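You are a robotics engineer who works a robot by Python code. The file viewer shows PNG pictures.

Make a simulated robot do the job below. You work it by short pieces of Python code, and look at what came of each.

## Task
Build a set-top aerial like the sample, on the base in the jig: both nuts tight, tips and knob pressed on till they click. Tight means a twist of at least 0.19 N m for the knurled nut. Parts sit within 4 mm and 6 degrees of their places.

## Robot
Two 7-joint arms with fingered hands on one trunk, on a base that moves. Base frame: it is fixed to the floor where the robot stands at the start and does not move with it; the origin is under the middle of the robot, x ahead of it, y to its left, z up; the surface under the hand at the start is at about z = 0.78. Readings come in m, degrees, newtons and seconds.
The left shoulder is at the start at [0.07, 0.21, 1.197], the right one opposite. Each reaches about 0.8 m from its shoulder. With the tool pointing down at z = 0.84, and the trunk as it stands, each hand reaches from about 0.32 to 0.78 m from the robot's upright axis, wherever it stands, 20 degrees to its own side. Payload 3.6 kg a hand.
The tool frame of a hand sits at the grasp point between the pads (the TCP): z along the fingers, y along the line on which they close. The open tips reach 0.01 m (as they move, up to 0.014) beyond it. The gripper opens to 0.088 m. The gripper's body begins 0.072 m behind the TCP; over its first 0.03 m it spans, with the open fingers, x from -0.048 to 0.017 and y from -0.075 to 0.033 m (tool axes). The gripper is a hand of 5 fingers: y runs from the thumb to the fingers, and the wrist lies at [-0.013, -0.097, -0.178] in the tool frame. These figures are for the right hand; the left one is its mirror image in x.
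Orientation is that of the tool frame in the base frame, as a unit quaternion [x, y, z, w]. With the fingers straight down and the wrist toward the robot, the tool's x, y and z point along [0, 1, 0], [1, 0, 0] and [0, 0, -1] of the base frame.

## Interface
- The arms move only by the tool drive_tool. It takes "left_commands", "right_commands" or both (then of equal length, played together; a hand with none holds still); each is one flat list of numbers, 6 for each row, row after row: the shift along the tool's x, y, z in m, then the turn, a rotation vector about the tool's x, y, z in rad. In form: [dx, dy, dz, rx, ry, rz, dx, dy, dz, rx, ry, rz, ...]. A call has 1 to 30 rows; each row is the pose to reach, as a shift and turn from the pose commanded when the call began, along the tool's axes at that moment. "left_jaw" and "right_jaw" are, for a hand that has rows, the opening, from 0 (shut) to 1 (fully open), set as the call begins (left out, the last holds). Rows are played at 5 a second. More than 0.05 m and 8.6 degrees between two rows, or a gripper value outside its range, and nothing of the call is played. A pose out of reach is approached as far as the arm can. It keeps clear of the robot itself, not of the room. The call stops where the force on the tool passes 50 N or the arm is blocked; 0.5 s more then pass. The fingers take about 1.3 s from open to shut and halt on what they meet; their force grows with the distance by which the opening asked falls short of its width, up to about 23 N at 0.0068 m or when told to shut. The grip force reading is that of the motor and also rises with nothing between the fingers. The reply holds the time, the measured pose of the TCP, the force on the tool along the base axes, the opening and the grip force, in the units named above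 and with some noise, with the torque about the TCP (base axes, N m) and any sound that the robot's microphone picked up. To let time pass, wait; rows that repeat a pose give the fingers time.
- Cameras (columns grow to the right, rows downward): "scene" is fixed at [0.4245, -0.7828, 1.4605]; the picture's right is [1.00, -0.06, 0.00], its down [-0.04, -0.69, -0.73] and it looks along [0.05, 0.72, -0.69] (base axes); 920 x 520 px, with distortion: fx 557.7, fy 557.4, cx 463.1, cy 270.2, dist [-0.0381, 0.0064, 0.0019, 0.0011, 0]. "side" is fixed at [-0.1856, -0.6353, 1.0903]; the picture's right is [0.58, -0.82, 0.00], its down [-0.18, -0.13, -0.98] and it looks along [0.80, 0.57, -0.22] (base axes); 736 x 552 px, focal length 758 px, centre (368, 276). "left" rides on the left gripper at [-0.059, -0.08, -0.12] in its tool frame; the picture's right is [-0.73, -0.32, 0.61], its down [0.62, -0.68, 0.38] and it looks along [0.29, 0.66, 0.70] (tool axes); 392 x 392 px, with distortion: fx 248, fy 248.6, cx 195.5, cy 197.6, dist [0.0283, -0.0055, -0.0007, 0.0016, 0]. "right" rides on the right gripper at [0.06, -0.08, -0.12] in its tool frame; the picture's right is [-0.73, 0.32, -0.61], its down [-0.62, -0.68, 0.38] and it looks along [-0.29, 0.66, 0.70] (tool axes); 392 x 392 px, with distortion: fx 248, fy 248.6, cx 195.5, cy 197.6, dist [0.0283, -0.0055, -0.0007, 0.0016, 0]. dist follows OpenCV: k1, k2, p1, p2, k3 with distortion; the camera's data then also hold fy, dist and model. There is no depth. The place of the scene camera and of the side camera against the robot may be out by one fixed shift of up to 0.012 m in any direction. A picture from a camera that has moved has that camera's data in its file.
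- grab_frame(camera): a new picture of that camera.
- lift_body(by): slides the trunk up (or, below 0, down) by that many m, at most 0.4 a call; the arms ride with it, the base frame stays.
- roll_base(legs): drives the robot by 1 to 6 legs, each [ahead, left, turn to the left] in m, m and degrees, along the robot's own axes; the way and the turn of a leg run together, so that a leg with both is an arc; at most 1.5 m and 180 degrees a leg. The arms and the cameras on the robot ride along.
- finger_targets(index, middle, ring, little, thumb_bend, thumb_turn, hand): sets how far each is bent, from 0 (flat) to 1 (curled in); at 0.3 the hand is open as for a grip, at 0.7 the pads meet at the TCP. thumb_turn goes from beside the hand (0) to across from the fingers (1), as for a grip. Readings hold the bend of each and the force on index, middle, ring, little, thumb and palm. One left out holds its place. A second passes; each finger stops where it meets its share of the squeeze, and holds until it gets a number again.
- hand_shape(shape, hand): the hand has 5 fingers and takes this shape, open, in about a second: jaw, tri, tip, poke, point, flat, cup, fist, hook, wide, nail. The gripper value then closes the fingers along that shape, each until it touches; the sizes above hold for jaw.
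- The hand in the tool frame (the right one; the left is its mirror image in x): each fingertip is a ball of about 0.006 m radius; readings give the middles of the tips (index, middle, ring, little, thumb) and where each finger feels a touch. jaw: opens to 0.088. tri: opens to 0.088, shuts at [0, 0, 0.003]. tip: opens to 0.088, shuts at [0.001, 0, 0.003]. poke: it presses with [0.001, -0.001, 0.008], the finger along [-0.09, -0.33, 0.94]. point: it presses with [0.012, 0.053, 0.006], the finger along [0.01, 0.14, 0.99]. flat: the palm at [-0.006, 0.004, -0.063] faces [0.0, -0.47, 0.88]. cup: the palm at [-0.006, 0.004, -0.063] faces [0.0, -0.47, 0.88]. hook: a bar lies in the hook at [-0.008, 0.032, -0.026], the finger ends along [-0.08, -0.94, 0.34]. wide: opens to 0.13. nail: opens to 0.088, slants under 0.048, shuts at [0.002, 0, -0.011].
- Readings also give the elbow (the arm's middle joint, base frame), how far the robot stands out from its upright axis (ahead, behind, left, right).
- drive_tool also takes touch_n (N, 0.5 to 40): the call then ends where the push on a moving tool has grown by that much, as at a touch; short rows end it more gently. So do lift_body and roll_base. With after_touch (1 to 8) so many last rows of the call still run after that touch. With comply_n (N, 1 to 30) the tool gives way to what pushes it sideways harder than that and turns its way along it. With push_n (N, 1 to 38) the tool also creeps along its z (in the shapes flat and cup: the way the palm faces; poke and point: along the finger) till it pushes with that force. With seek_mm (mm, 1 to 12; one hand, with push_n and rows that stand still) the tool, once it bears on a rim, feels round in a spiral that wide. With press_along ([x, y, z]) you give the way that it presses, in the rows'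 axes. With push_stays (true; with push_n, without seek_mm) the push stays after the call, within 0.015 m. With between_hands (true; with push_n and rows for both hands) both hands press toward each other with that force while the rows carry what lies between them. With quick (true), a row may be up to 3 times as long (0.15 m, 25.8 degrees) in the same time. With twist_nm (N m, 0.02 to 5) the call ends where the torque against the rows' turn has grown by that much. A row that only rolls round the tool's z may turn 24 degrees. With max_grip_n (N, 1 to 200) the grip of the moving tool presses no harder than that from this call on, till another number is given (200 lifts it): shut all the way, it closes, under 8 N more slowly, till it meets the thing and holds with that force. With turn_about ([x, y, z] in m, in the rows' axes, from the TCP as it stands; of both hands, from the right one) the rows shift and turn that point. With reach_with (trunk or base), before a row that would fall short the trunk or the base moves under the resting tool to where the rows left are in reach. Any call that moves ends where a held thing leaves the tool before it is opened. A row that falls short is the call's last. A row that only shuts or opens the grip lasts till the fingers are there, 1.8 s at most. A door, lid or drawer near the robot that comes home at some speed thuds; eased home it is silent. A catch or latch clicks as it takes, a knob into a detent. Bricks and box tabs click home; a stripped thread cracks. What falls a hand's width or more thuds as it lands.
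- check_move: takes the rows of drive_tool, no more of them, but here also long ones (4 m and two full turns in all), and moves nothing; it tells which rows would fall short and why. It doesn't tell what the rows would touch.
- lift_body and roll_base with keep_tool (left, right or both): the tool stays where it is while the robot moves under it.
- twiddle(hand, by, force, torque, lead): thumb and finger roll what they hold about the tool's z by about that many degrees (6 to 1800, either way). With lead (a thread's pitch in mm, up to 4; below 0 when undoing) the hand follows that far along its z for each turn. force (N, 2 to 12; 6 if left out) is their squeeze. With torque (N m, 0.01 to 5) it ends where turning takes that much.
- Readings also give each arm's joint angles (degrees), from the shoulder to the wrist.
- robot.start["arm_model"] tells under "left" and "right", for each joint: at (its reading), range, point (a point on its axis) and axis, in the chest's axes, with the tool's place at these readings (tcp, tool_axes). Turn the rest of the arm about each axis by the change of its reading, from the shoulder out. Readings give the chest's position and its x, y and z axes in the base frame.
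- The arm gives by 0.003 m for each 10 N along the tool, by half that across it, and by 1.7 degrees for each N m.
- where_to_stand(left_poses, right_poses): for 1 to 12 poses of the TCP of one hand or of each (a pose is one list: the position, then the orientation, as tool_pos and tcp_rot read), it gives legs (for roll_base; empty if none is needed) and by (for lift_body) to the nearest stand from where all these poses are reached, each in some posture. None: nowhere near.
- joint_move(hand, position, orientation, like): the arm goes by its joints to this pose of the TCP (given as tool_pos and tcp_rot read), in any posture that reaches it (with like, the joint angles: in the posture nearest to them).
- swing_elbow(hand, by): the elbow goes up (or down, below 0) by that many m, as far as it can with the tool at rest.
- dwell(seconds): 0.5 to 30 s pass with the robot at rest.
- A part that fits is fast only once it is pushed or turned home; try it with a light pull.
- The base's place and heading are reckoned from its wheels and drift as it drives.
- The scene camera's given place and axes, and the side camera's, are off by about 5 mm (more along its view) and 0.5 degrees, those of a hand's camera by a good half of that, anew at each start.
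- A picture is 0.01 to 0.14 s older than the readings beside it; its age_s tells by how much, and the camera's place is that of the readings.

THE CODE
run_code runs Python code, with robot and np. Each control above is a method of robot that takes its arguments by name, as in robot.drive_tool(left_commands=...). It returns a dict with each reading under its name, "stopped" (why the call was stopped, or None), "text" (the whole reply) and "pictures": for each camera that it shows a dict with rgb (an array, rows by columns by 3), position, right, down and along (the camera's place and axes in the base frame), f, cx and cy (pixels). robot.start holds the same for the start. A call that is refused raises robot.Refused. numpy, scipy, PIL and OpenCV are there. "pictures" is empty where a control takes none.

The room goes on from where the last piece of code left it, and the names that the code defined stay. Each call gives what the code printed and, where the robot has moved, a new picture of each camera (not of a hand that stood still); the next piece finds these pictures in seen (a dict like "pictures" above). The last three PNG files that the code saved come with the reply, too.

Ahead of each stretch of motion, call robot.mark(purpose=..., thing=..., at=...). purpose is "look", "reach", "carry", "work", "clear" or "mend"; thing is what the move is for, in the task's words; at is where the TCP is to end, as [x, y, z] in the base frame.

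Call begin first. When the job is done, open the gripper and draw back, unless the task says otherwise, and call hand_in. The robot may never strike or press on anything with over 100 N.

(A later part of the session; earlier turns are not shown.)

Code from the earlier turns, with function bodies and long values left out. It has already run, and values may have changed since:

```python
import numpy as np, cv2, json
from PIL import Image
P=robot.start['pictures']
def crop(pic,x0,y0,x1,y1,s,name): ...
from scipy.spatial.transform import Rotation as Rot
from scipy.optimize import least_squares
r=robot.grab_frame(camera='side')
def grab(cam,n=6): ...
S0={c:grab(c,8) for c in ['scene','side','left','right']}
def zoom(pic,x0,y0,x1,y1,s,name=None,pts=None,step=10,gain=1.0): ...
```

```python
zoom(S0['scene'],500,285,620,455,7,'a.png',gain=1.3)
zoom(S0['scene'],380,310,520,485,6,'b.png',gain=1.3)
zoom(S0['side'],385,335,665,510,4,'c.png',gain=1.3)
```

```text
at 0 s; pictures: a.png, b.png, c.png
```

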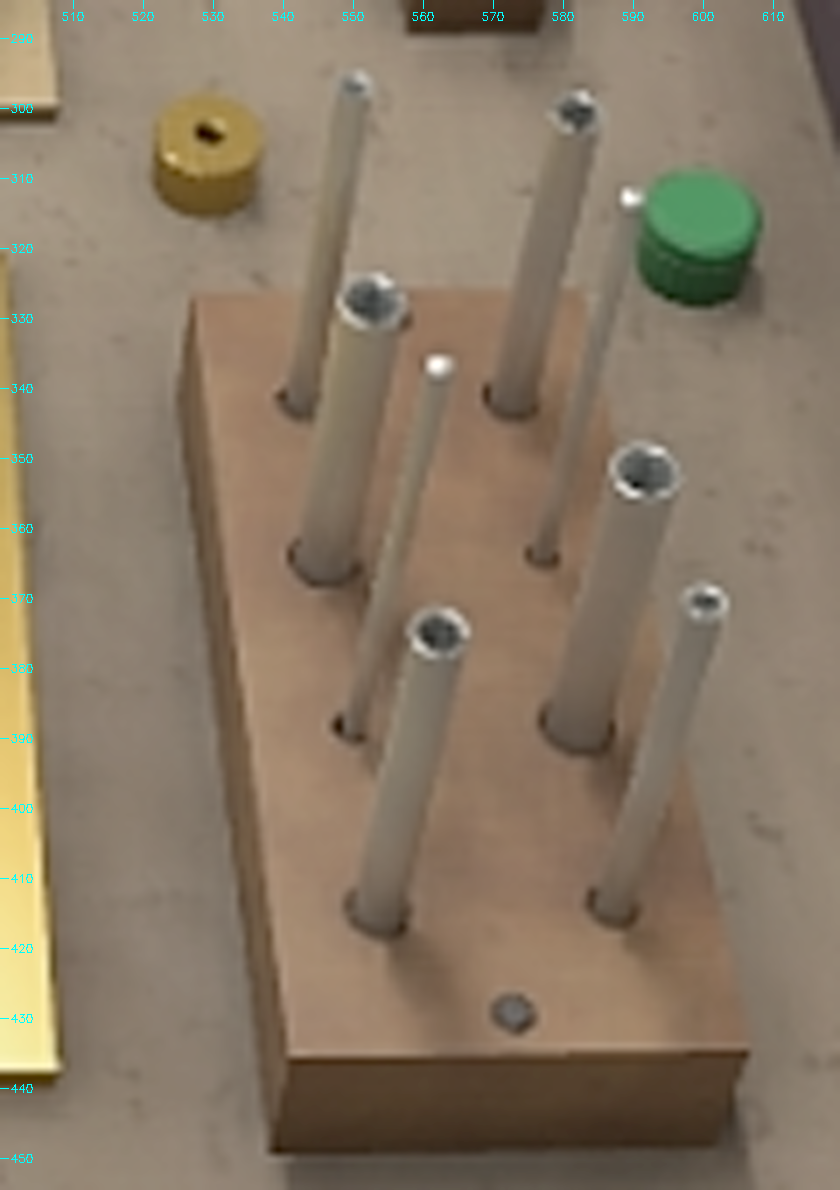

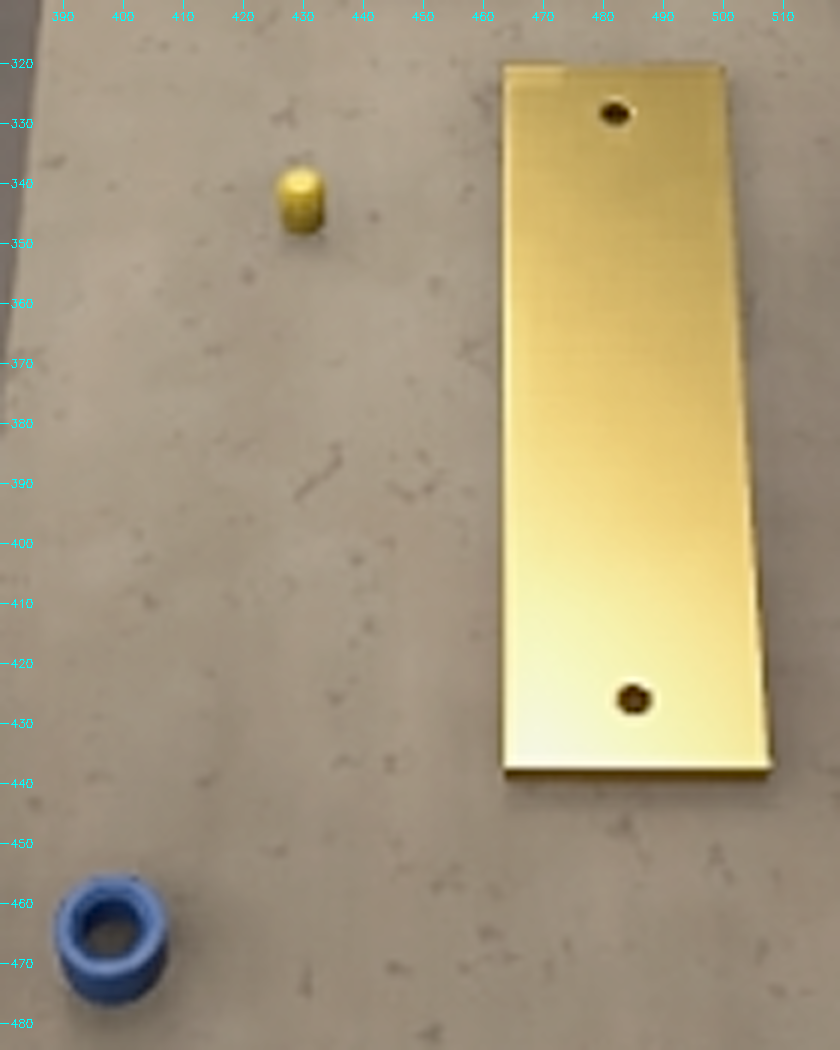

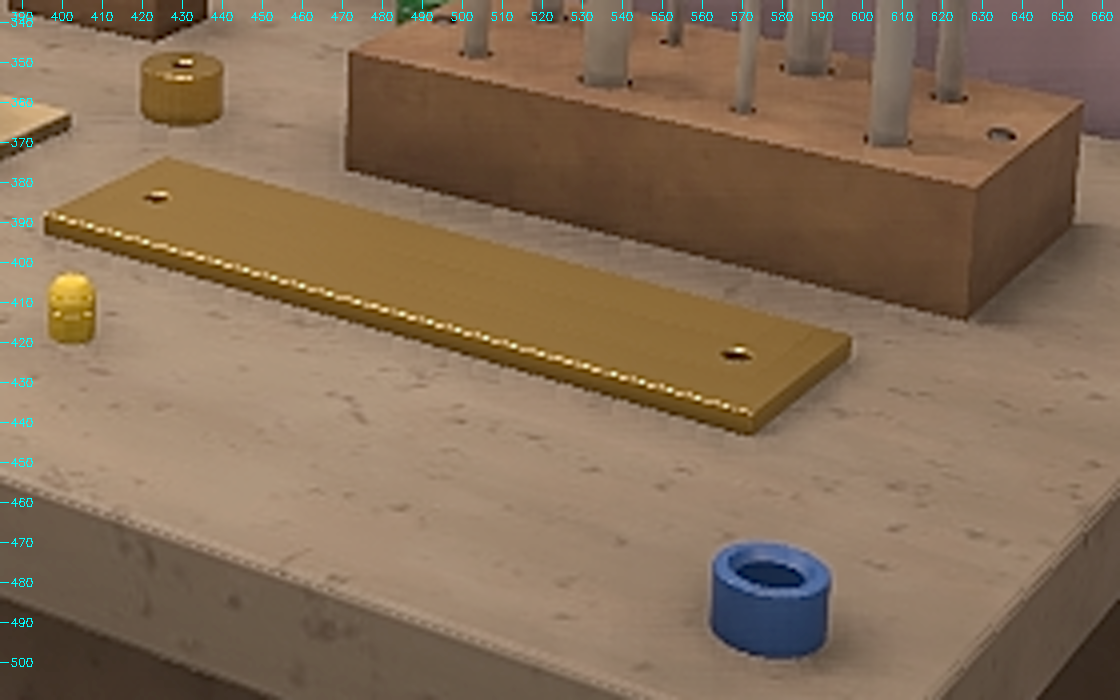

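```python
zoom(S0['right'],0,140,200,330,6,'a.png',gain=1.2)
zoom(S0['left'],180,170,392,392,5,'b.png',gain=1.2)
zoom(S0['scene'],495,140,610,300,7,'c.png',gain=1.3)
```

```text
at 0 s; pictures: a.png, b.png, c.png
```

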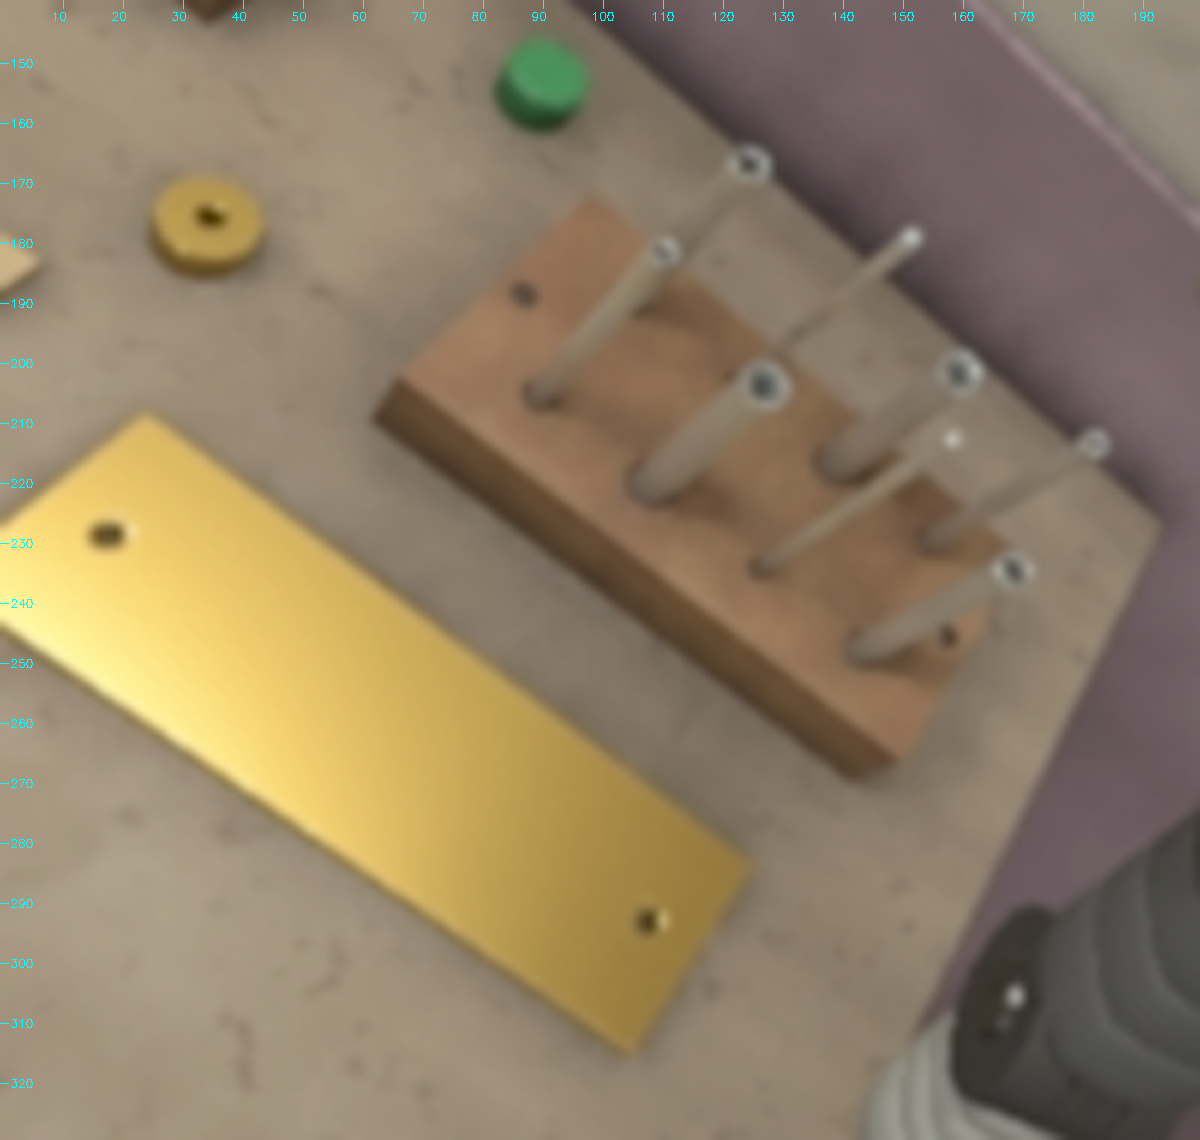

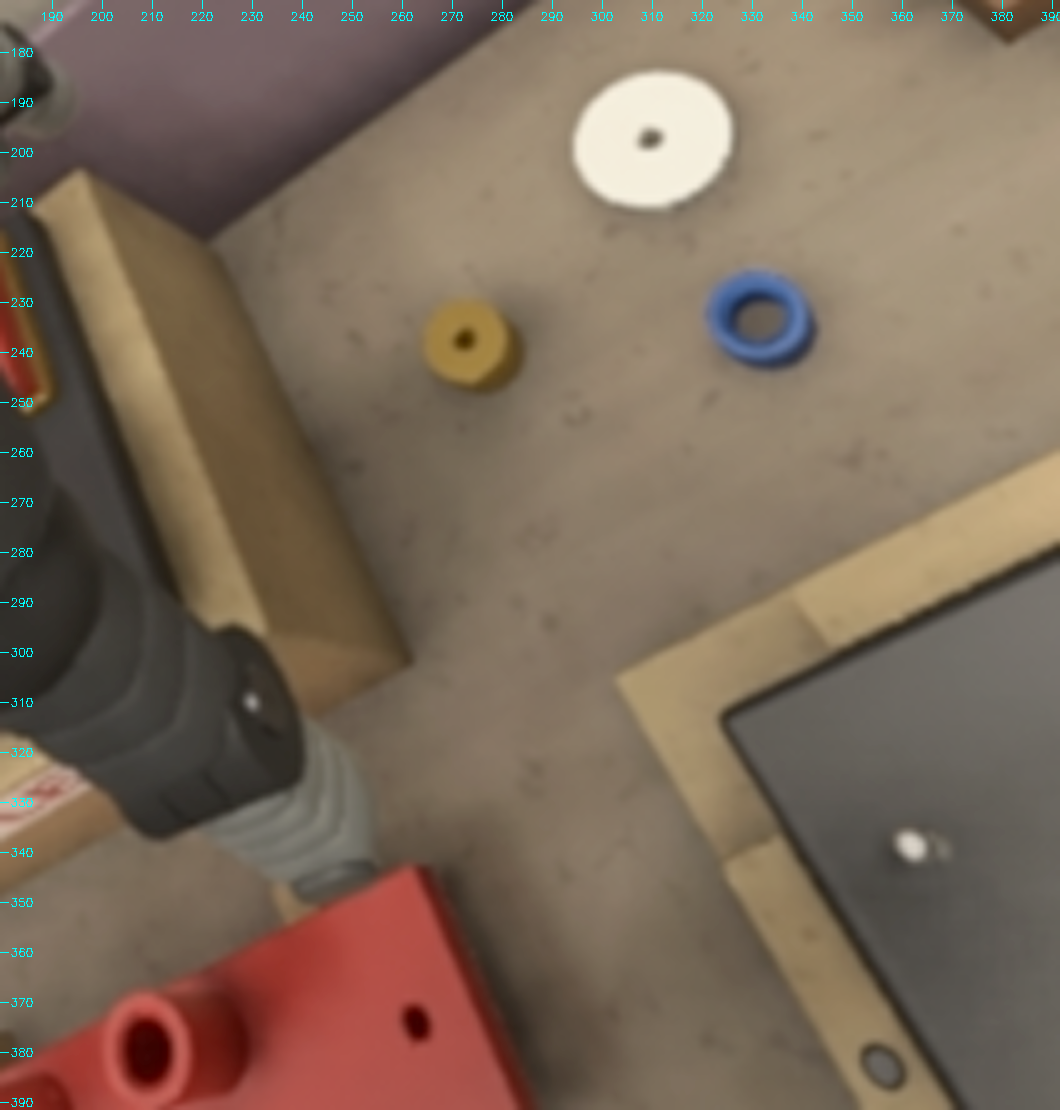

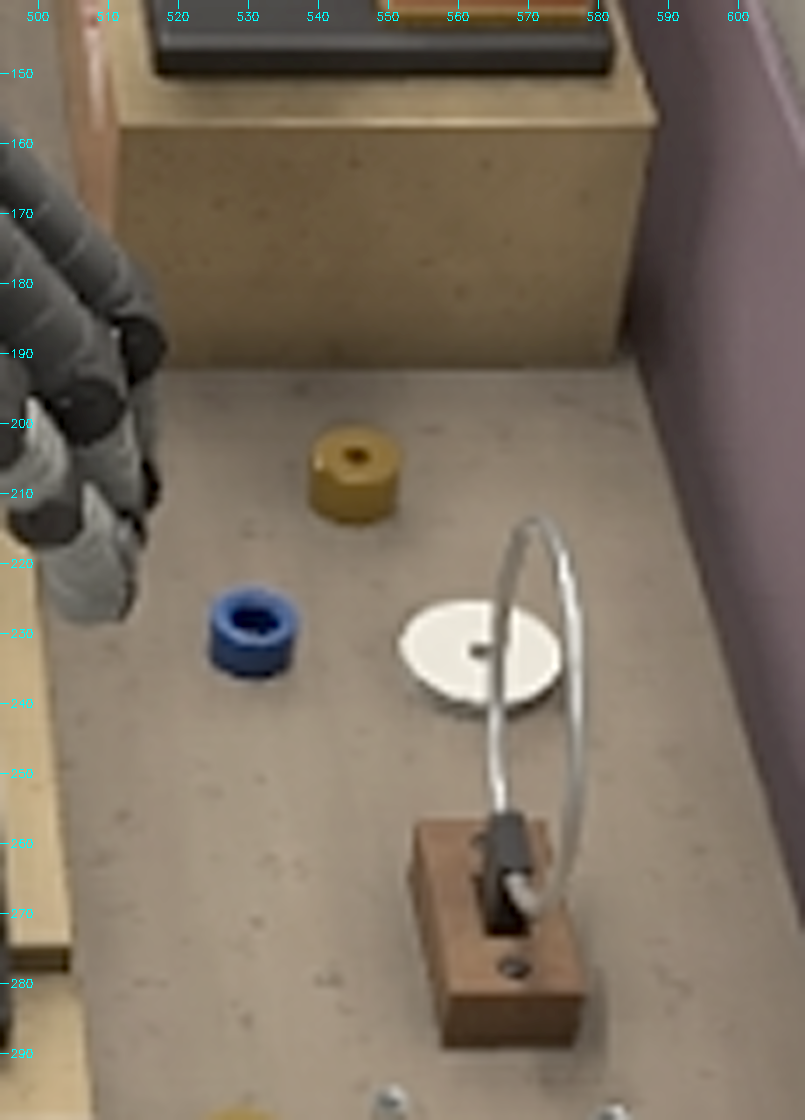

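```python
zoom(S0['side'],45,255,225,355,6,'a.png',gain=1.4)
zoom(S0['side'],465,240,665,420,6,'b.png',gain=1.2)
zoom(S0['side'],370,235,460,375,8,'c.png',gain=1.4)
```

```text
at 0 s; pictures: a.png, b.png, c.png
```

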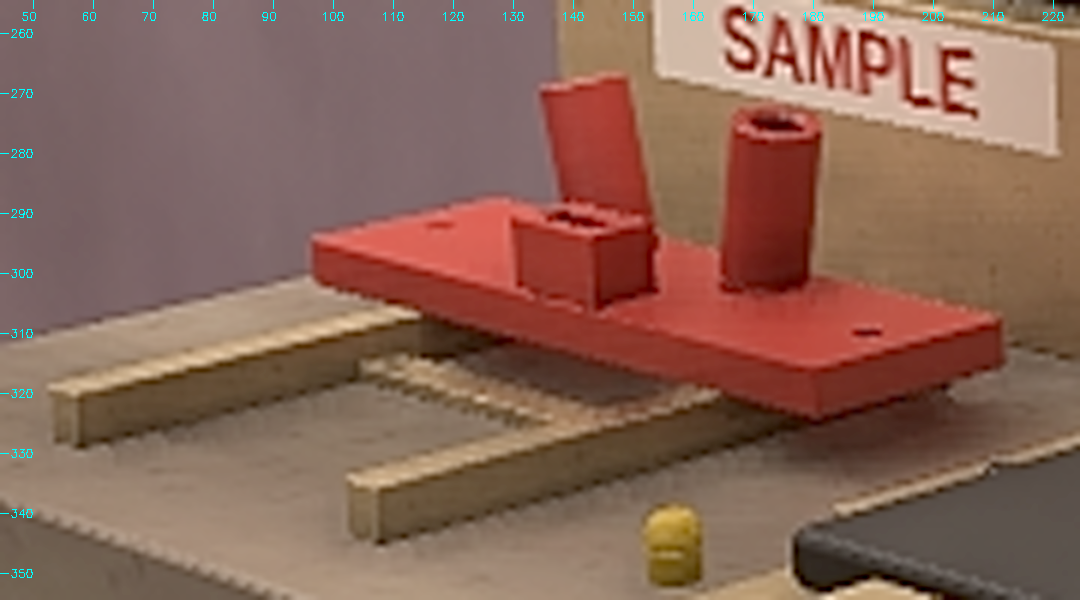

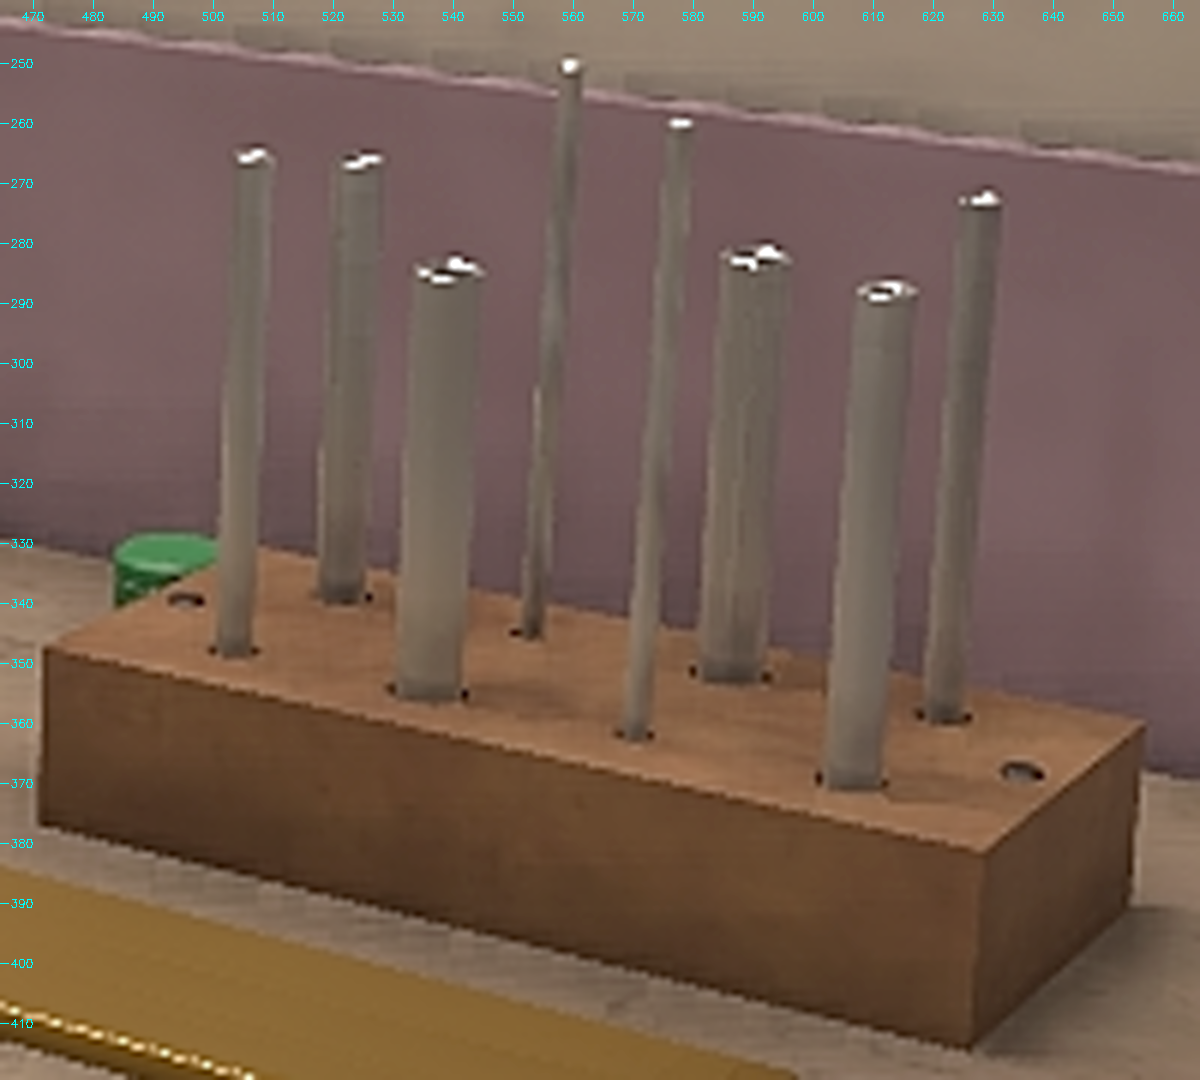

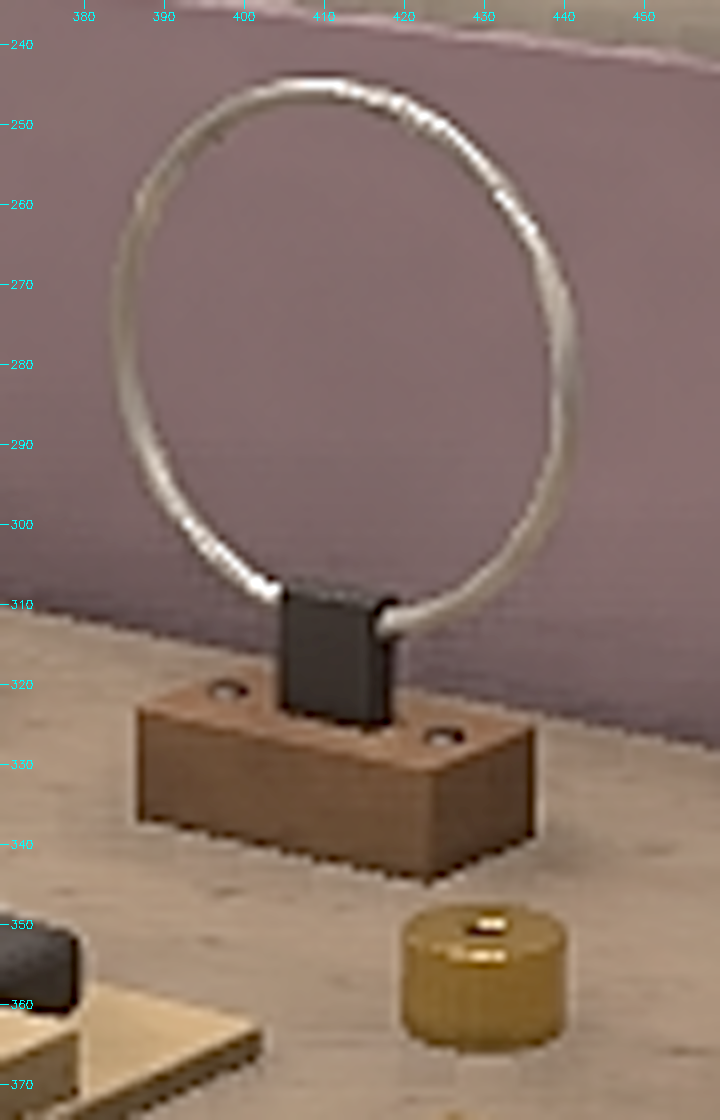

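```python
def Z(x0,y0,s):
    return lambda X,Y:(x0+(X+.5)/s-.5,y0+(Y+.5)/s-.5)
VIEWS={'sc':S0['scene'],'sd':S0['side'],'l0':S0['left'],'r0':S0['right']}
OBS=[]  # name, view, uv, sigma
def ob(view,f,d,sig=0.4):
    for k,v in d.items(): OBS.append((k,view,np.array(f(*v)),sig))
ob('sc',Z(400,185,8),dict(studR_top=(596,612),studR_bot=(590,722),studL_bot=(568,217),studL_top=(574,113),spin_top=(290,382),spin_bot=(293,453),
   jscrR=(460,851),jscrL=(451,152),jig_nf=(57,928),jig_nb=(866,920),railF_n=(78,727),railR_a=(266,885),railR_b=(658,880),railR_c=(266,828),tipL=(214,95)))
ob('sd',Z(275,295,8),dict(studR_top=(563,283),studR_bot=(561,478),jscrR=(621,604),jig_nf=(276,882),jig_nb=(1020,548),railR_a=(478,703),railR_b=(838,548),railR_c=(395,680),
   dial=(636,179),blueL=(387,212),nutL=(243,97),tipR=(1024,937)))
ob('sd',Z(145,295,8),dict(studL_top=(795,100),studL_bot=(799,277),spin_top=(875,330),spin_bot=(880,471),redholeR=(356,123),railF_n=(1057,714),tipL=(98,408),red_nb=(536,105),red_nf=(290,171)))
ob('sc',Z(500,285,7),dict(nutR=(208,132),knob=(701,212),t3a=(355,88),t2a=(576,111),t4a=(631,197),t1a=(371,300),t4b=(439,365),t1b=(645,470),t2b=(438,633),t3b=(705,602),
   rscrR=(513,1013),rack_nf=(288,1056),rack_nb=(749,1051),rack_ff=(193,296),rack_nf0=(270,1154),
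   h3a=(299,401),h2a=(511,399),h4a=(542,555),h1a=(325,561),h4b=(351,726),h1b=(578,725),h2b=(378,912),h3b=(613,905)))
ob('sd',Z(465,240,6),dict(t3a=(253,156),t2a=(359,161),t4a=(570,65),t1a=(448,270),t4b=(680,123),t1b=(755,256),t2b=(886,291),t3b=(981,200),
   rscrR=(1021,771),rscrL=(185,600),rack_nf=(985,853),rack_nb=(1146,723),rack_ff=(43,648),rack_nf0=(972,1050),rack_ff0=(39,823),knob=(172,550),
   h3a=(233,650),h2a=(342,596),h4a=(529,632),h1a=(428,691),h4b=(634,734),h1b=(730,674),h2b=(851,780),h3b=(944,716)))
ob('r0',Z(0,140,6),dict(nutR=(210,216),knob=(547,74),t3a=(665,251),t2a=(749,163),t4a=(911,237),t1a=(765,385),t4b=(953,439),t1b=(959,372),t2b=(1013,570),t3b=(1095,444),
   rscrR=(948,636),rscrL=(524,294),rack_nf=(900,762),rack_ff=(400,378),rack_nf0=(856,784),rack_ff0=(371,418),jig_nb=(46,261),
   bholeL=(109,535),bholeR=(650,921),b_fb=(147,411),b_nb=(753,863),b_nf=(632,1056)),0.5)
ob('sc',Z(380,310,6),dict(tipR=(301,200),bholeL=(615,113),bholeR=(633,699),b_ff=(503,66),b_fb=(724,65),b_nf=(503,769),b_nb=(772,767),blueR=(111,923)))
ob('sd',Z(385,335,4),dict(bholeL=(156,196),bholeR=(737,354),b_ff=(45,213),b_fb=(169,157),b_nf=(751,414),b_nb=(852,338),blueR=(771,568),nutR=(182,63)))
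ob('sc',Z(495,140,7),dict(nutL=(357,456),blueL=(254,616),dial=(483,652),box_nf=(119,125),box_nb=(657,124),lscrR=(514,967),lh_nf=(443,994),lh_nb=(585,992),lh_ff=(416,821),lh_nf0=(442,1048),lh_nb0=(575,1046)))
ob('sd',Z(370,235,8),dict(lscrR=(443,736),lh_nf=(433,770),lh_nb=(536,727),lh_ff=(137,710),lh_nf0=(430,884),lh_nb0=(536,836)))
ob('l0',Z(180,170,5),dict(dial=(650,138),blueL=(757,315),nutL=(464,340),box_nb=(82,169),studL_top=(910,846),jscrL=(883,1066),redholeR=(416,1023),red_nb=(420,864),box_nf0=(414,662),sockR=(147,1049)),0.5)
ob('sd',Z(45,255,6),dict(sockR=(776,122)))
ob('sd',Z(145,295,8),dict(box_nf0=(800,192)),0.8)
ob('sd',Z(130,100,5),dict(box_nf=(560,820),box_nb=(905,742)),0.6)
ob('sd',Z(170,110,8),dict(s_tipL=(333,133),s_nutR=(816,872),s_nutL=(244,801),s_knob=(274,905),s_red_nf=(772,972),s_red_nb=(970,938)))
ob('sc',Z(510,10,8),dict(s_tipL=(477,107),s_nutR=(441,907),s_nutL=(342,597),s_knob=(138,767),s_red_nf=(324,1000),s_red_nb=(558,997)))
CAL={c:np.zeros(6) for c in ['scene','side','left','right']}
def campose(v,cal=None):
    c=(cal or CAL)[v['cam']]
    A=np.array([v['right'],v['down'],v['along']])
    p=np.array(v['position'])+A.T@c[:3]
    A2=Rot.from_rotvec(c[3:]).as_matrix()@A
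    if 'adj' in v:
        p=p+v['adj'][:3]; A2=A2@Rot.from_rotvec(v['adj'][3:]).as_matrix().T
    return p,A2
def proj(v,X,cal=None,pose=None):
    p,A=pose if pose is not None else campose(v,cal)
    X=np.asarray(X,float); Y=(X-p)@A.T
    x=Y[...,0]/Y[...,2];y=Y[...,1]/Y[...,2]
    d=v.get('dist',np.zeros(5)); r2=x*x+y*y; k=1+d[0]*r2+d[1]*r2*r2
    xd=x*k+2*d[2]*x*y+d[3]*(r2+2*x*x); yd=y*k+d[2]*(r2+2*y*y)+2*d[3]*x*y
    return np.stack([v['f']*xd+v['cx']-PC,v.get('fy',v['f'])*yd+v['cy']-PC],-1)
PC=0.5
def ray(v,uv):
    p,A=campose(v)
    K=np.array([[v['f'],0,v['cx']-PC],[0,v.get('fy',v['f']),v['cy']-PC],[0,0,1]])
    n=cv2.undistortPoints(np.array([[uv]],float),K,np.array(v.get('dist',np.zeros(5)),float))[0,0]
    d=A.T@np.array([n[0],n[1],1]); return p,d/np.linalg.norm(d)
def tri(lst):
    M=np.zeros((3,3));b=np.zeros(3)
    for v,uv in lst:
        p,d=ray(v,uv);Q=np.eye(3)-np.outer(d,d);M+=Q;b+=Q@p
    return np.linalg.solve(M,b)
def onz(v,uv,z):
    p,d=ray(v,uv); return p+d*(z-p[2])/d[2]
st=robot.start
def tips_world(r,h):
    return np.array(r[h+'_tool_pos'])+Rot.from_quat(r[h+'_tcp_rot']).apply(np.array(r[h+'_fingertips']))
for h in ['left','right']:
    print(h,tips_world(st,h))
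TW=np.vstack([tips_world(st,'left'),tips_world(st,'right')])
a=zoom(S0['side'],220,120,300,180,10,pts=proj(S0['side'],TW),gain=1.4)
b=zoom(S0['side'],470,40,590,100,10,pts=proj(S0['side'],TW),gain=1.4)
Image.fromarray(np.vstack([np.pad(a,((0,0),(0,400),(0,0))),b])).save('a.png')
a=zoom(S0['scene'],465,65,560,115,10,pts=proj(S0['scene'],TW),gain=1.4)
b=zoom(S0['scene'],390,180,525,235,10,pts=proj(S0['scene'],TW),gain=1.4)
Image.fromarray(np.vstack([np.pad(a,((0,0),(0,400),(0,0))),b])).save('b.png')
a=zoom(S0['right'],120,160,290,360,4,pts=proj(S0['right'],TW),gain=1.4)
b=zoom(S0['left'],100,160,270,360,4,pts=proj(S0['left'],TW),gain=1.4)
Image.fromarray(np.hstack([a,b])).save('c.png')
```

```text
left [[0.61239683 0.06840317 1.01502405]
 [0.61389586 0.08170414 1.01434074]
 [0.61329983 0.09620017 1.01716209]
 [0.6110229  0.1103771  1.0334854 ]
 [0.51319906 0.07370094 1.01667185]]
right [[ 0.49789797 -0.33090203  1.10672362]
 [ 0.49989472 -0.34500528  1.10444074]
 [ 0.4987004  -0.3594996   1.10846294]
 [ 0.49732304 -0.37137696  1.12448172]
 [ 0.39999892 -0.33570108  1.10746888]]
at 0 s; pictures: a.png, b.png, c.png
```

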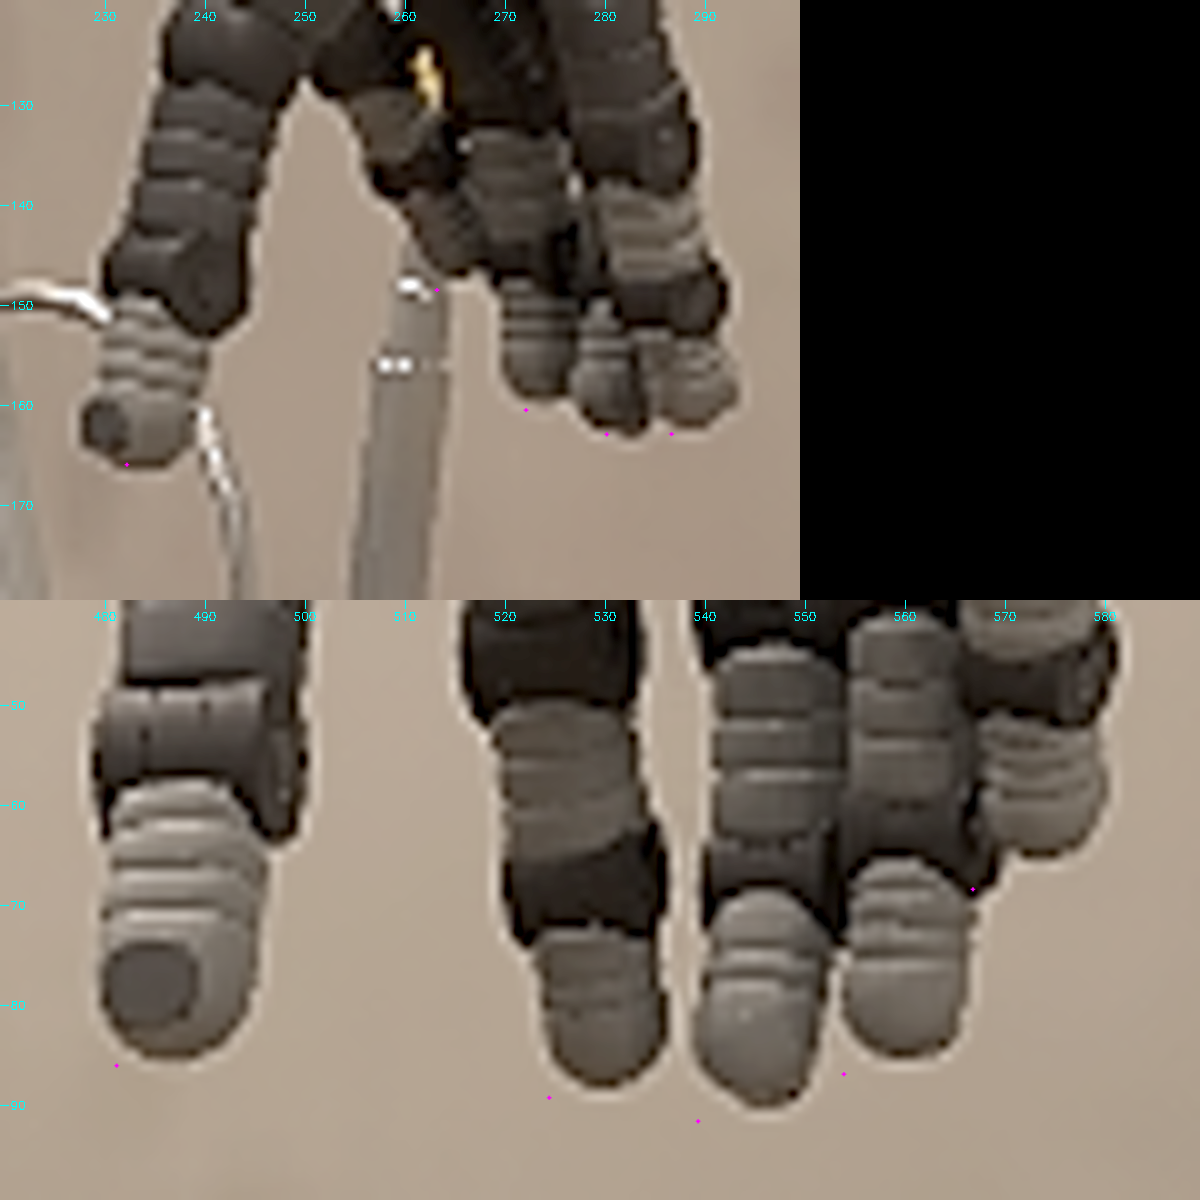

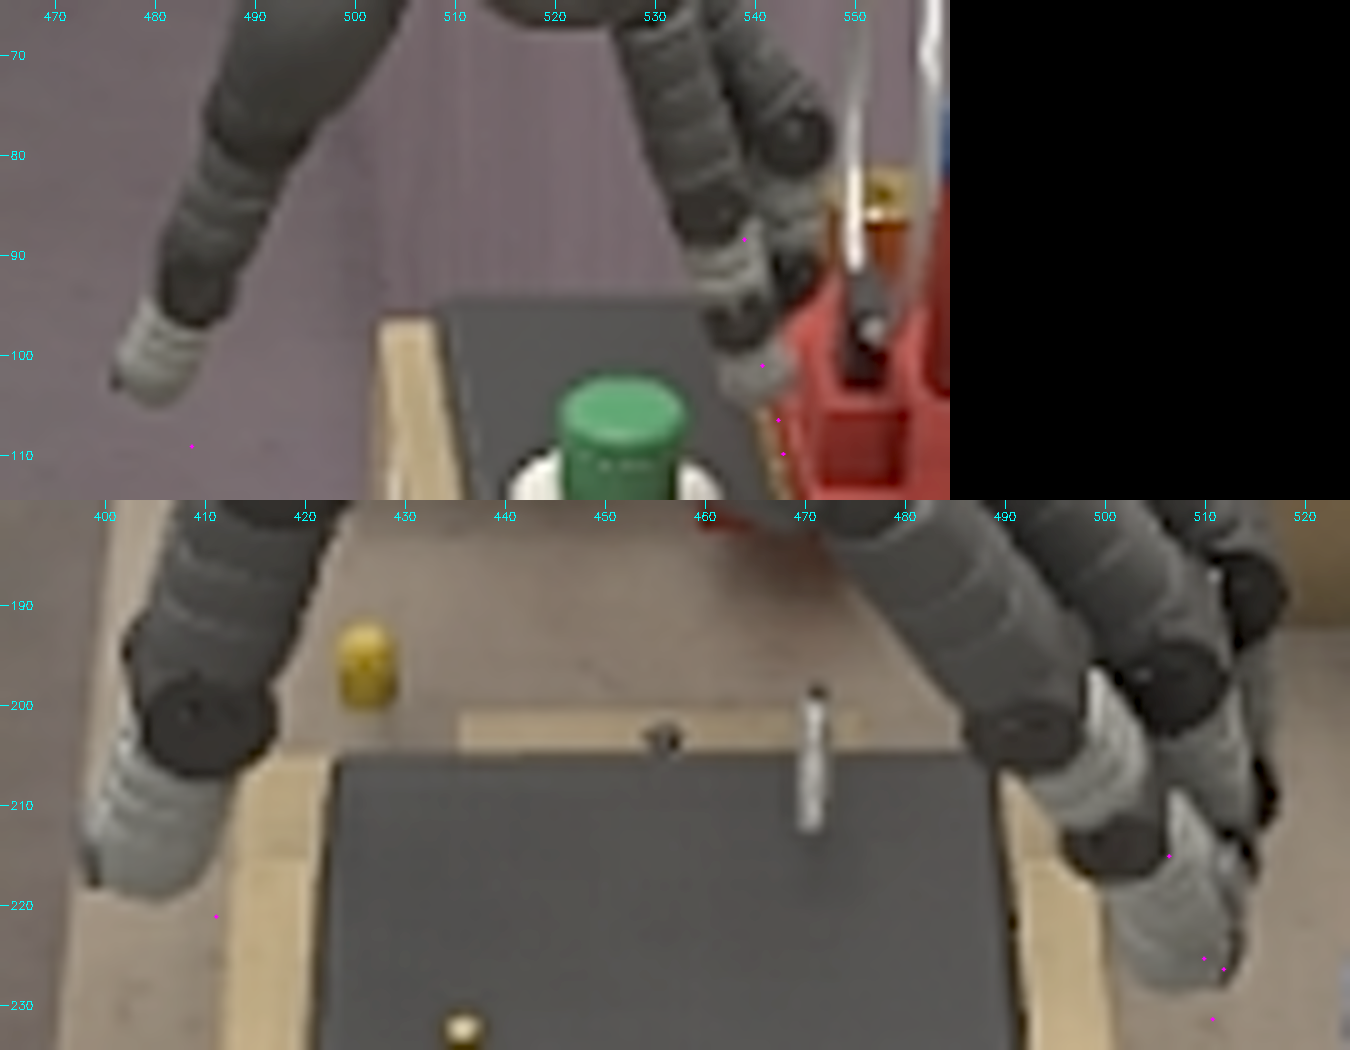

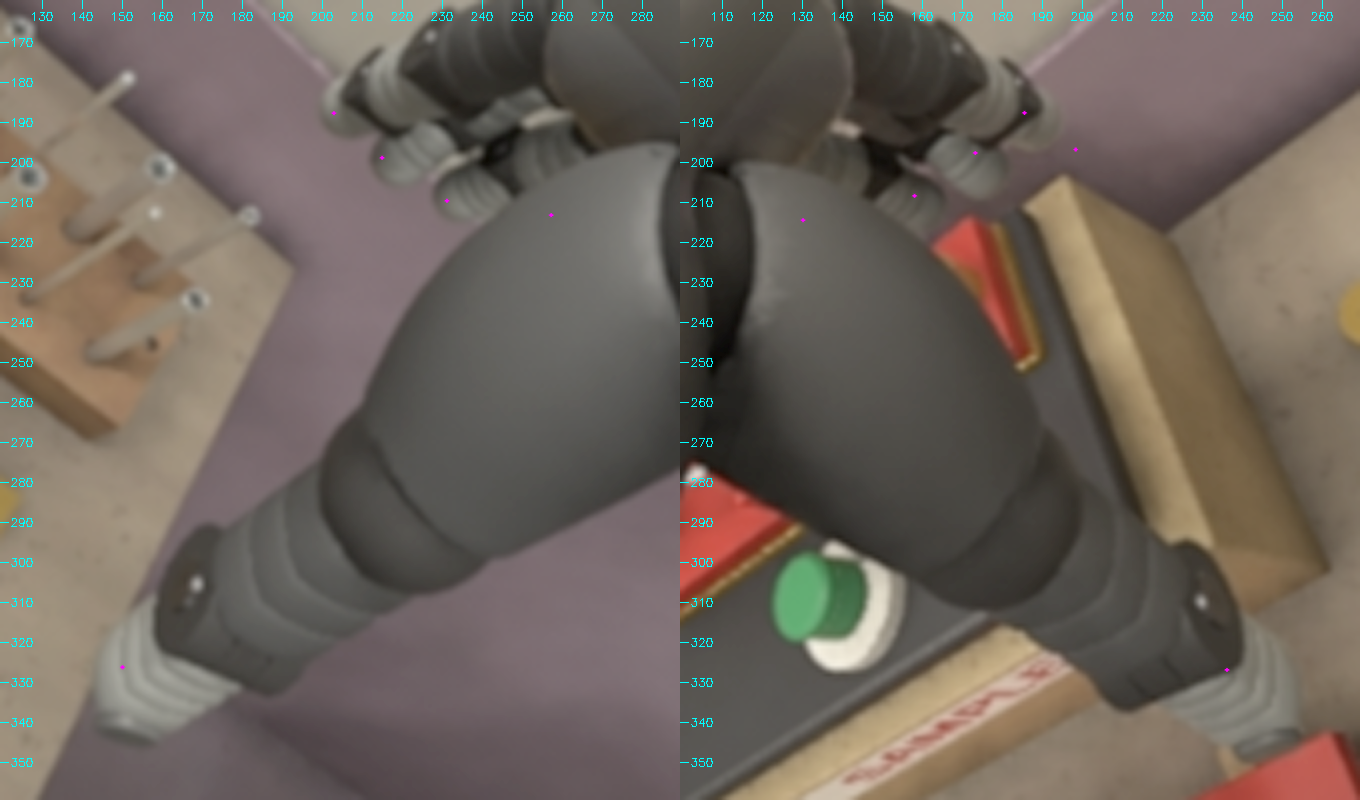

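```python
FIX=[] # view, X, uv, sigma
nomR=np.array([[0.005,0.049,0.002],[-0.009,0.0503,0.003],[-0.023,0.0497,0],[-0.036,0.048,-0.016],[0,-0.05,0.001]])
nomL=nomR*[-1,1,1]
TL=np.array(st['left_tool_pos'])+Rot.from_quat(st['left_tcp_rot']).apply(nomL)
TR=np.array(st['right_tool_pos'])+Rot.from_quat(st['right_tcp_rot']).apply(nomR)
f=Z(220,120,10)
for X,p in zip(TL,[(688,385),(612,395),(540,362),(455,240),(143,415)]): FIX.append(('sd',X,np.array(f(*p)),0.9))
f=Z(470,40,10)
for X,p in zip(TR,[(605,427),(758,440),(905,397),(1045,197),(175,385)]): FIX.append(('sd',X,np.array(f(*p)),1.1))
f=Z(465,65,10); FIX.append(('sc',TL[4],np.array(f(157,370)),0.7)); FIX.append(('sc',TL[0],np.array(f(752,370)),0.7))
f=Z(390,180,10); FIX.append(('sc',TR[4],np.array(f(150,340)),0.9))
f=Z(120,160,4)
for X,p in zip(TR[:2],[(345,112),(398,158)]): FIX.append(('r0',X,np.array(f(*p)),1.5))
f=Z(100,160,4)
for X,p in zip(TL[:2],[(355,122),(298,170)]): FIX.append(('l0',X,np.array(f(*p)),1.5))
LEVEL=[['bholeL','bholeR','b_ff','b_fb','b_nf','b_nb'],['rack_nf','rack_nb','rack_ff','h3a','h2a','h4a','h1a','h4b','h1b','h2b','h3b'],
 ['rack_nf0','rack_ff0','lh_nf0','lh_nb0','box_nf0'],['nutR','nutL'],['blueL','blueR'],['tipL','tipR'],['jscrR','jscrL'],['studR_top','studL_top'],['studR_bot','studL_bot','spin_bot'],['jig_nf','jig_nb'],
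 ['railF_n','railR_a','railR_b','railR_c'],['s_nutL','s_nutR'],['box_nf','box_nb']]
VERT=[('studR_top','studR_bot'),('studL_top','studL_bot'),('spin_top','spin_bot'),('rack_nf','rack_nf0'),('rack_ff','rack_ff0'),('lh_nf','lh_nf0'),('lh_nb','lh_nb0'),('box_nf','box_nf0')]
PRI=[] # name, axis, value, sigma
PT={}
from scipy.sparse import lil_matrix
def bundle(verbose=True):
    global CAL
    cnt={}
    for k,v,uv,s in OBS: cnt.setdefault(k,[]).append((VIEWS[v],uv))
    names=[k for k in cnt if len(cnt[k])>=2]
    idx={k:i for i,k in enumerate(names)}
    cams=['scene','side','left','right']
    hv=[k for k in VIEWS if VIEWS[k]['cam'] in('left','right')]
    X0=np.array([PT[k] if k in PT else tri(cnt[k]) for k in names])
    x0=np.concatenate([np.concatenate([CAL[c] for c in cams]),np.concatenate([VIEWS[k].get('adj',np.zeros(6)) for k in hv]),X0.ravel()])
    byv={v:[o for o in OBS if o[1]==v and o[0] in idx] for v in VIEWS}
    arr={v:(np.array([idx[o[0]] for o in byv[v]],int),np.array([o[2] for o in byv[v]]),np.array([o[3] for o in byv[v]])) for v in VIEWS if byv[v]}
    n0=24+6*len(hv)
    def res(x):
        cal={c:x[6*i:6*i+6] for i,c in enumerate(cams)}
        for i,k in enumerate(hv): VIEWS[k]['adj']=x[24+6*i:30+6*i]
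        X=x[n0:].reshape(-1,3); out=[]
        poses={v:campose(VIEWS[v],cal) for v in VIEWS}
        for v,(ii,uv,s) in arr.items(): out.append(((proj(VIEWS[v],X[ii],pose=poses[v])-uv)/s[:,None]).ravel())
        for v,XX,uv,s in FIX: out.append((proj(VIEWS[v],XX,pose=poses[v])-uv)/s)
        for c in cams:
            out.append(cal[c]/(np.array([.009,.009,.012,.009,.009,.009]) if c in('scene','side') else np.array([.003,.003,.004,.005,.005,.005])))
        for k in hv: out.append(VIEWS[k]['adj']/np.array([.0004]*3+[.0015]*3))
        for L in LEVEL:
            z=np.array([X[idx[k],2] for k in L if k in idx]); out.append((z-z.mean())/.0004)
        for a,b in VERT:
            if a in idx and b in idx: out.append((X[idx[a],:2]-X[idx[b],:2])/.0003)
        for k,ax,val,s in PRI:
            if k in idx: out.append([(X[idx[k],ax]-val)/s])
        return np.concatenate(out)
    s=least_squares(res,x0,loss='soft_l1',f_scale=1.5,x_scale=0.001)
    res(s.x)
    CAL={c:s.x[6*i:6*i+6] for i,c in enumerate(cams)}
    for k in names: PT[k]=s.x[n0:].reshape(-1,3)[idx[k]]
    if verbose:
        print('cost',s.cost,len(s.fun))
        for c in cams: print(c,np.round(CAL[c][:3]*1000,1),np.round(np.degrees(CAL[c][3:]),2))
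        for k,v,uv,sg in OBS:
            if k in idx:
                e=proj(VIEWS[v],PT[k])-uv
                if np.linalg.norm(e)>2.5*sg: print('  big',k,v,e.round(1))
        for v,XX,uv,sg in FIX: print('  fix',v,(proj(VIEWS[v],XX)-uv).round(1),end=';')
        print()
np.set_printoptions(precision=4,suppress=True,linewidth=160)
bundle()
for k in PT: print(k,PT[k])
```

```text
cost 32.78055320839727 457
scene [2.4 1.5 7.5] [ 0.59 -0.32  0.18]
side [-4.2  4.4  8.6] [ 0.04 -0.06 -0.09]
left [-1.5 -2.   0.1] [-0.05 -0.02 -0.01]
right [-2.3  0.   0.1] [ 0.09 -0.04  0.07]
  fix sd [-0.1  0.1];  fix sd [ 0.5 -0.6];  fix sd [-0.2  0.2];  fix sd [0.2 0.5];  fix sd [-0.1  0.4];  fix sd [ 0.4 -0.1];  fix sd [-0.2 -0.6];  fix sd [-0.3  0. ];  fix sd [-0.1  1.1];  fix sd [ 0.1 -0.5];  fix sc [-0.1 -0.4];  fix sc [-0.   0.3];  fix sc [-0.2  0. ];  fix r0 [0.1 0. ];  fix r0 [-0.5 -0.5];  fix l0 [-1.   0.2];  fix l0 [ 0.6 -0.9];
studR_top [ 0.4919 -0.1177  0.8316]
studR_bot [ 0.4918 -0.1177  0.8018]
studL_bot [0.4997 0.0515 0.8017]
studL_top [0.4998 0.0515 0.8315]
spin_top [ 0.4323 -0.0302  0.8237]
spin_bot [ 0.4323 -0.0302  0.8021]
jscrR [ 0.4627 -0.1498  0.7974]
jscrL [0.4735 0.0851 0.7973]
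jig_nf [ 0.38   -0.1555  0.7853]
jig_nb [ 0.5451 -0.1631  0.7852]
railF_n [ 0.3845 -0.1077  0.7963]
railR_a [ 0.4228 -0.1556  0.7964]
railR_b [ 0.5023 -0.1593  0.7964]
railR_c [ 0.4234 -0.1406  0.7964]
tipL [0.4164 0.1251 0.7874]
dial [ 0.6685 -0.0018  0.7876]
blueL [0.6084 0.0082 0.7939]
nutL [0.6471 0.0731 0.7961]
tipR [ 0.4156 -0.2467  0.7875]
redholeR [0.512  0.1709 0.8061]
red_nb [0.5385 0.1531 0.8062]
nutR [ 0.5765 -0.1828  0.7961]
knob [ 0.6823 -0.2151  0.7993]
t3a [ 0.5801 -0.2774  0.9116]
t2a [ 0.6238 -0.2792  0.9036]
t4a [ 0.6206 -0.3217  0.9272]
t1a [ 0.5778 -0.3172  0.8959]
t4b [ 0.5784 -0.3582  0.9275]
t1b [ 0.6199 -0.359   0.8958]
t2b [ 0.5739 -0.3971  0.9037]
t3b [ 0.6181 -0.3992  0.9117]
rscrR [ 0.5949 -0.4201  0.8165]
rack_nf [ 0.5526 -0.4265  0.8159]
rack_nb [ 0.6362 -0.4302  0.8159]
rack_ff [ 0.5613 -0.247   0.8158]
rack_nf0 [ 0.5527 -0.4266  0.7809]
h3a [ 0.5795 -0.2773  0.816 ]
h2a [ 0.6237 -0.2797  0.816 ]
h4a [ 0.6218 -0.3191  0.8161]
h1a [ 0.5779 -0.3175  0.816 ]
h4b [ 0.5763 -0.3571  0.816 ]
h1b [ 0.6202 -0.3592  0.8159]
h2b [ 0.5742 -0.3972  0.816 ]
h3b [ 0.6182 -0.3993  0.816 ]
rscrL [ 0.6029 -0.256   0.8162]
rack_ff0 [ 0.5613 -0.247   0.7807]
bholeL [ 0.4974 -0.2217  0.7862]
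bholeR [ 0.4865 -0.3914  0.7862]
b_fb [ 0.5276 -0.2073  0.7859]
b_nb [ 0.5149 -0.4098  0.7856]
b_nf [ 0.4562 -0.4063  0.786 ]
b_ff [ 0.4695 -0.2037  0.7861]
blueR [ 0.3716 -0.4416  0.7939]
box_nf [0.585  0.1379 0.8638]
box_nb [0.7337 0.1312 0.8639]
lscrR [ 0.6488 -0.1321  0.8   ]
lh_nf [ 0.6314 -0.1404  0.7999]
lh_nb [ 0.6643 -0.1409  0.7993]
lh_ff [ 0.635  -0.0802  0.7994]
lh_nf0 [ 0.6315 -0.1404  0.7808]
lh_nb0 [ 0.6644 -0.141   0.7807]
box_nf0 [0.585  0.1379 0.781 ]
sockR [0.5272 0.2167 0.8478]
s_tipL [0.7086 0.3186 1.0528]
s_nutR [0.6891 0.1731 0.9144]
s_nutL [0.6955 0.3409 0.9144]
s_knob [0.629  0.2606 0.9076]
s_red_nf [0.6592 0.1574 0.8998]
s_red_nb [0.7165 0.1575 0.899 ]
at 0 s; pictures: none, as the robot has not moved
```

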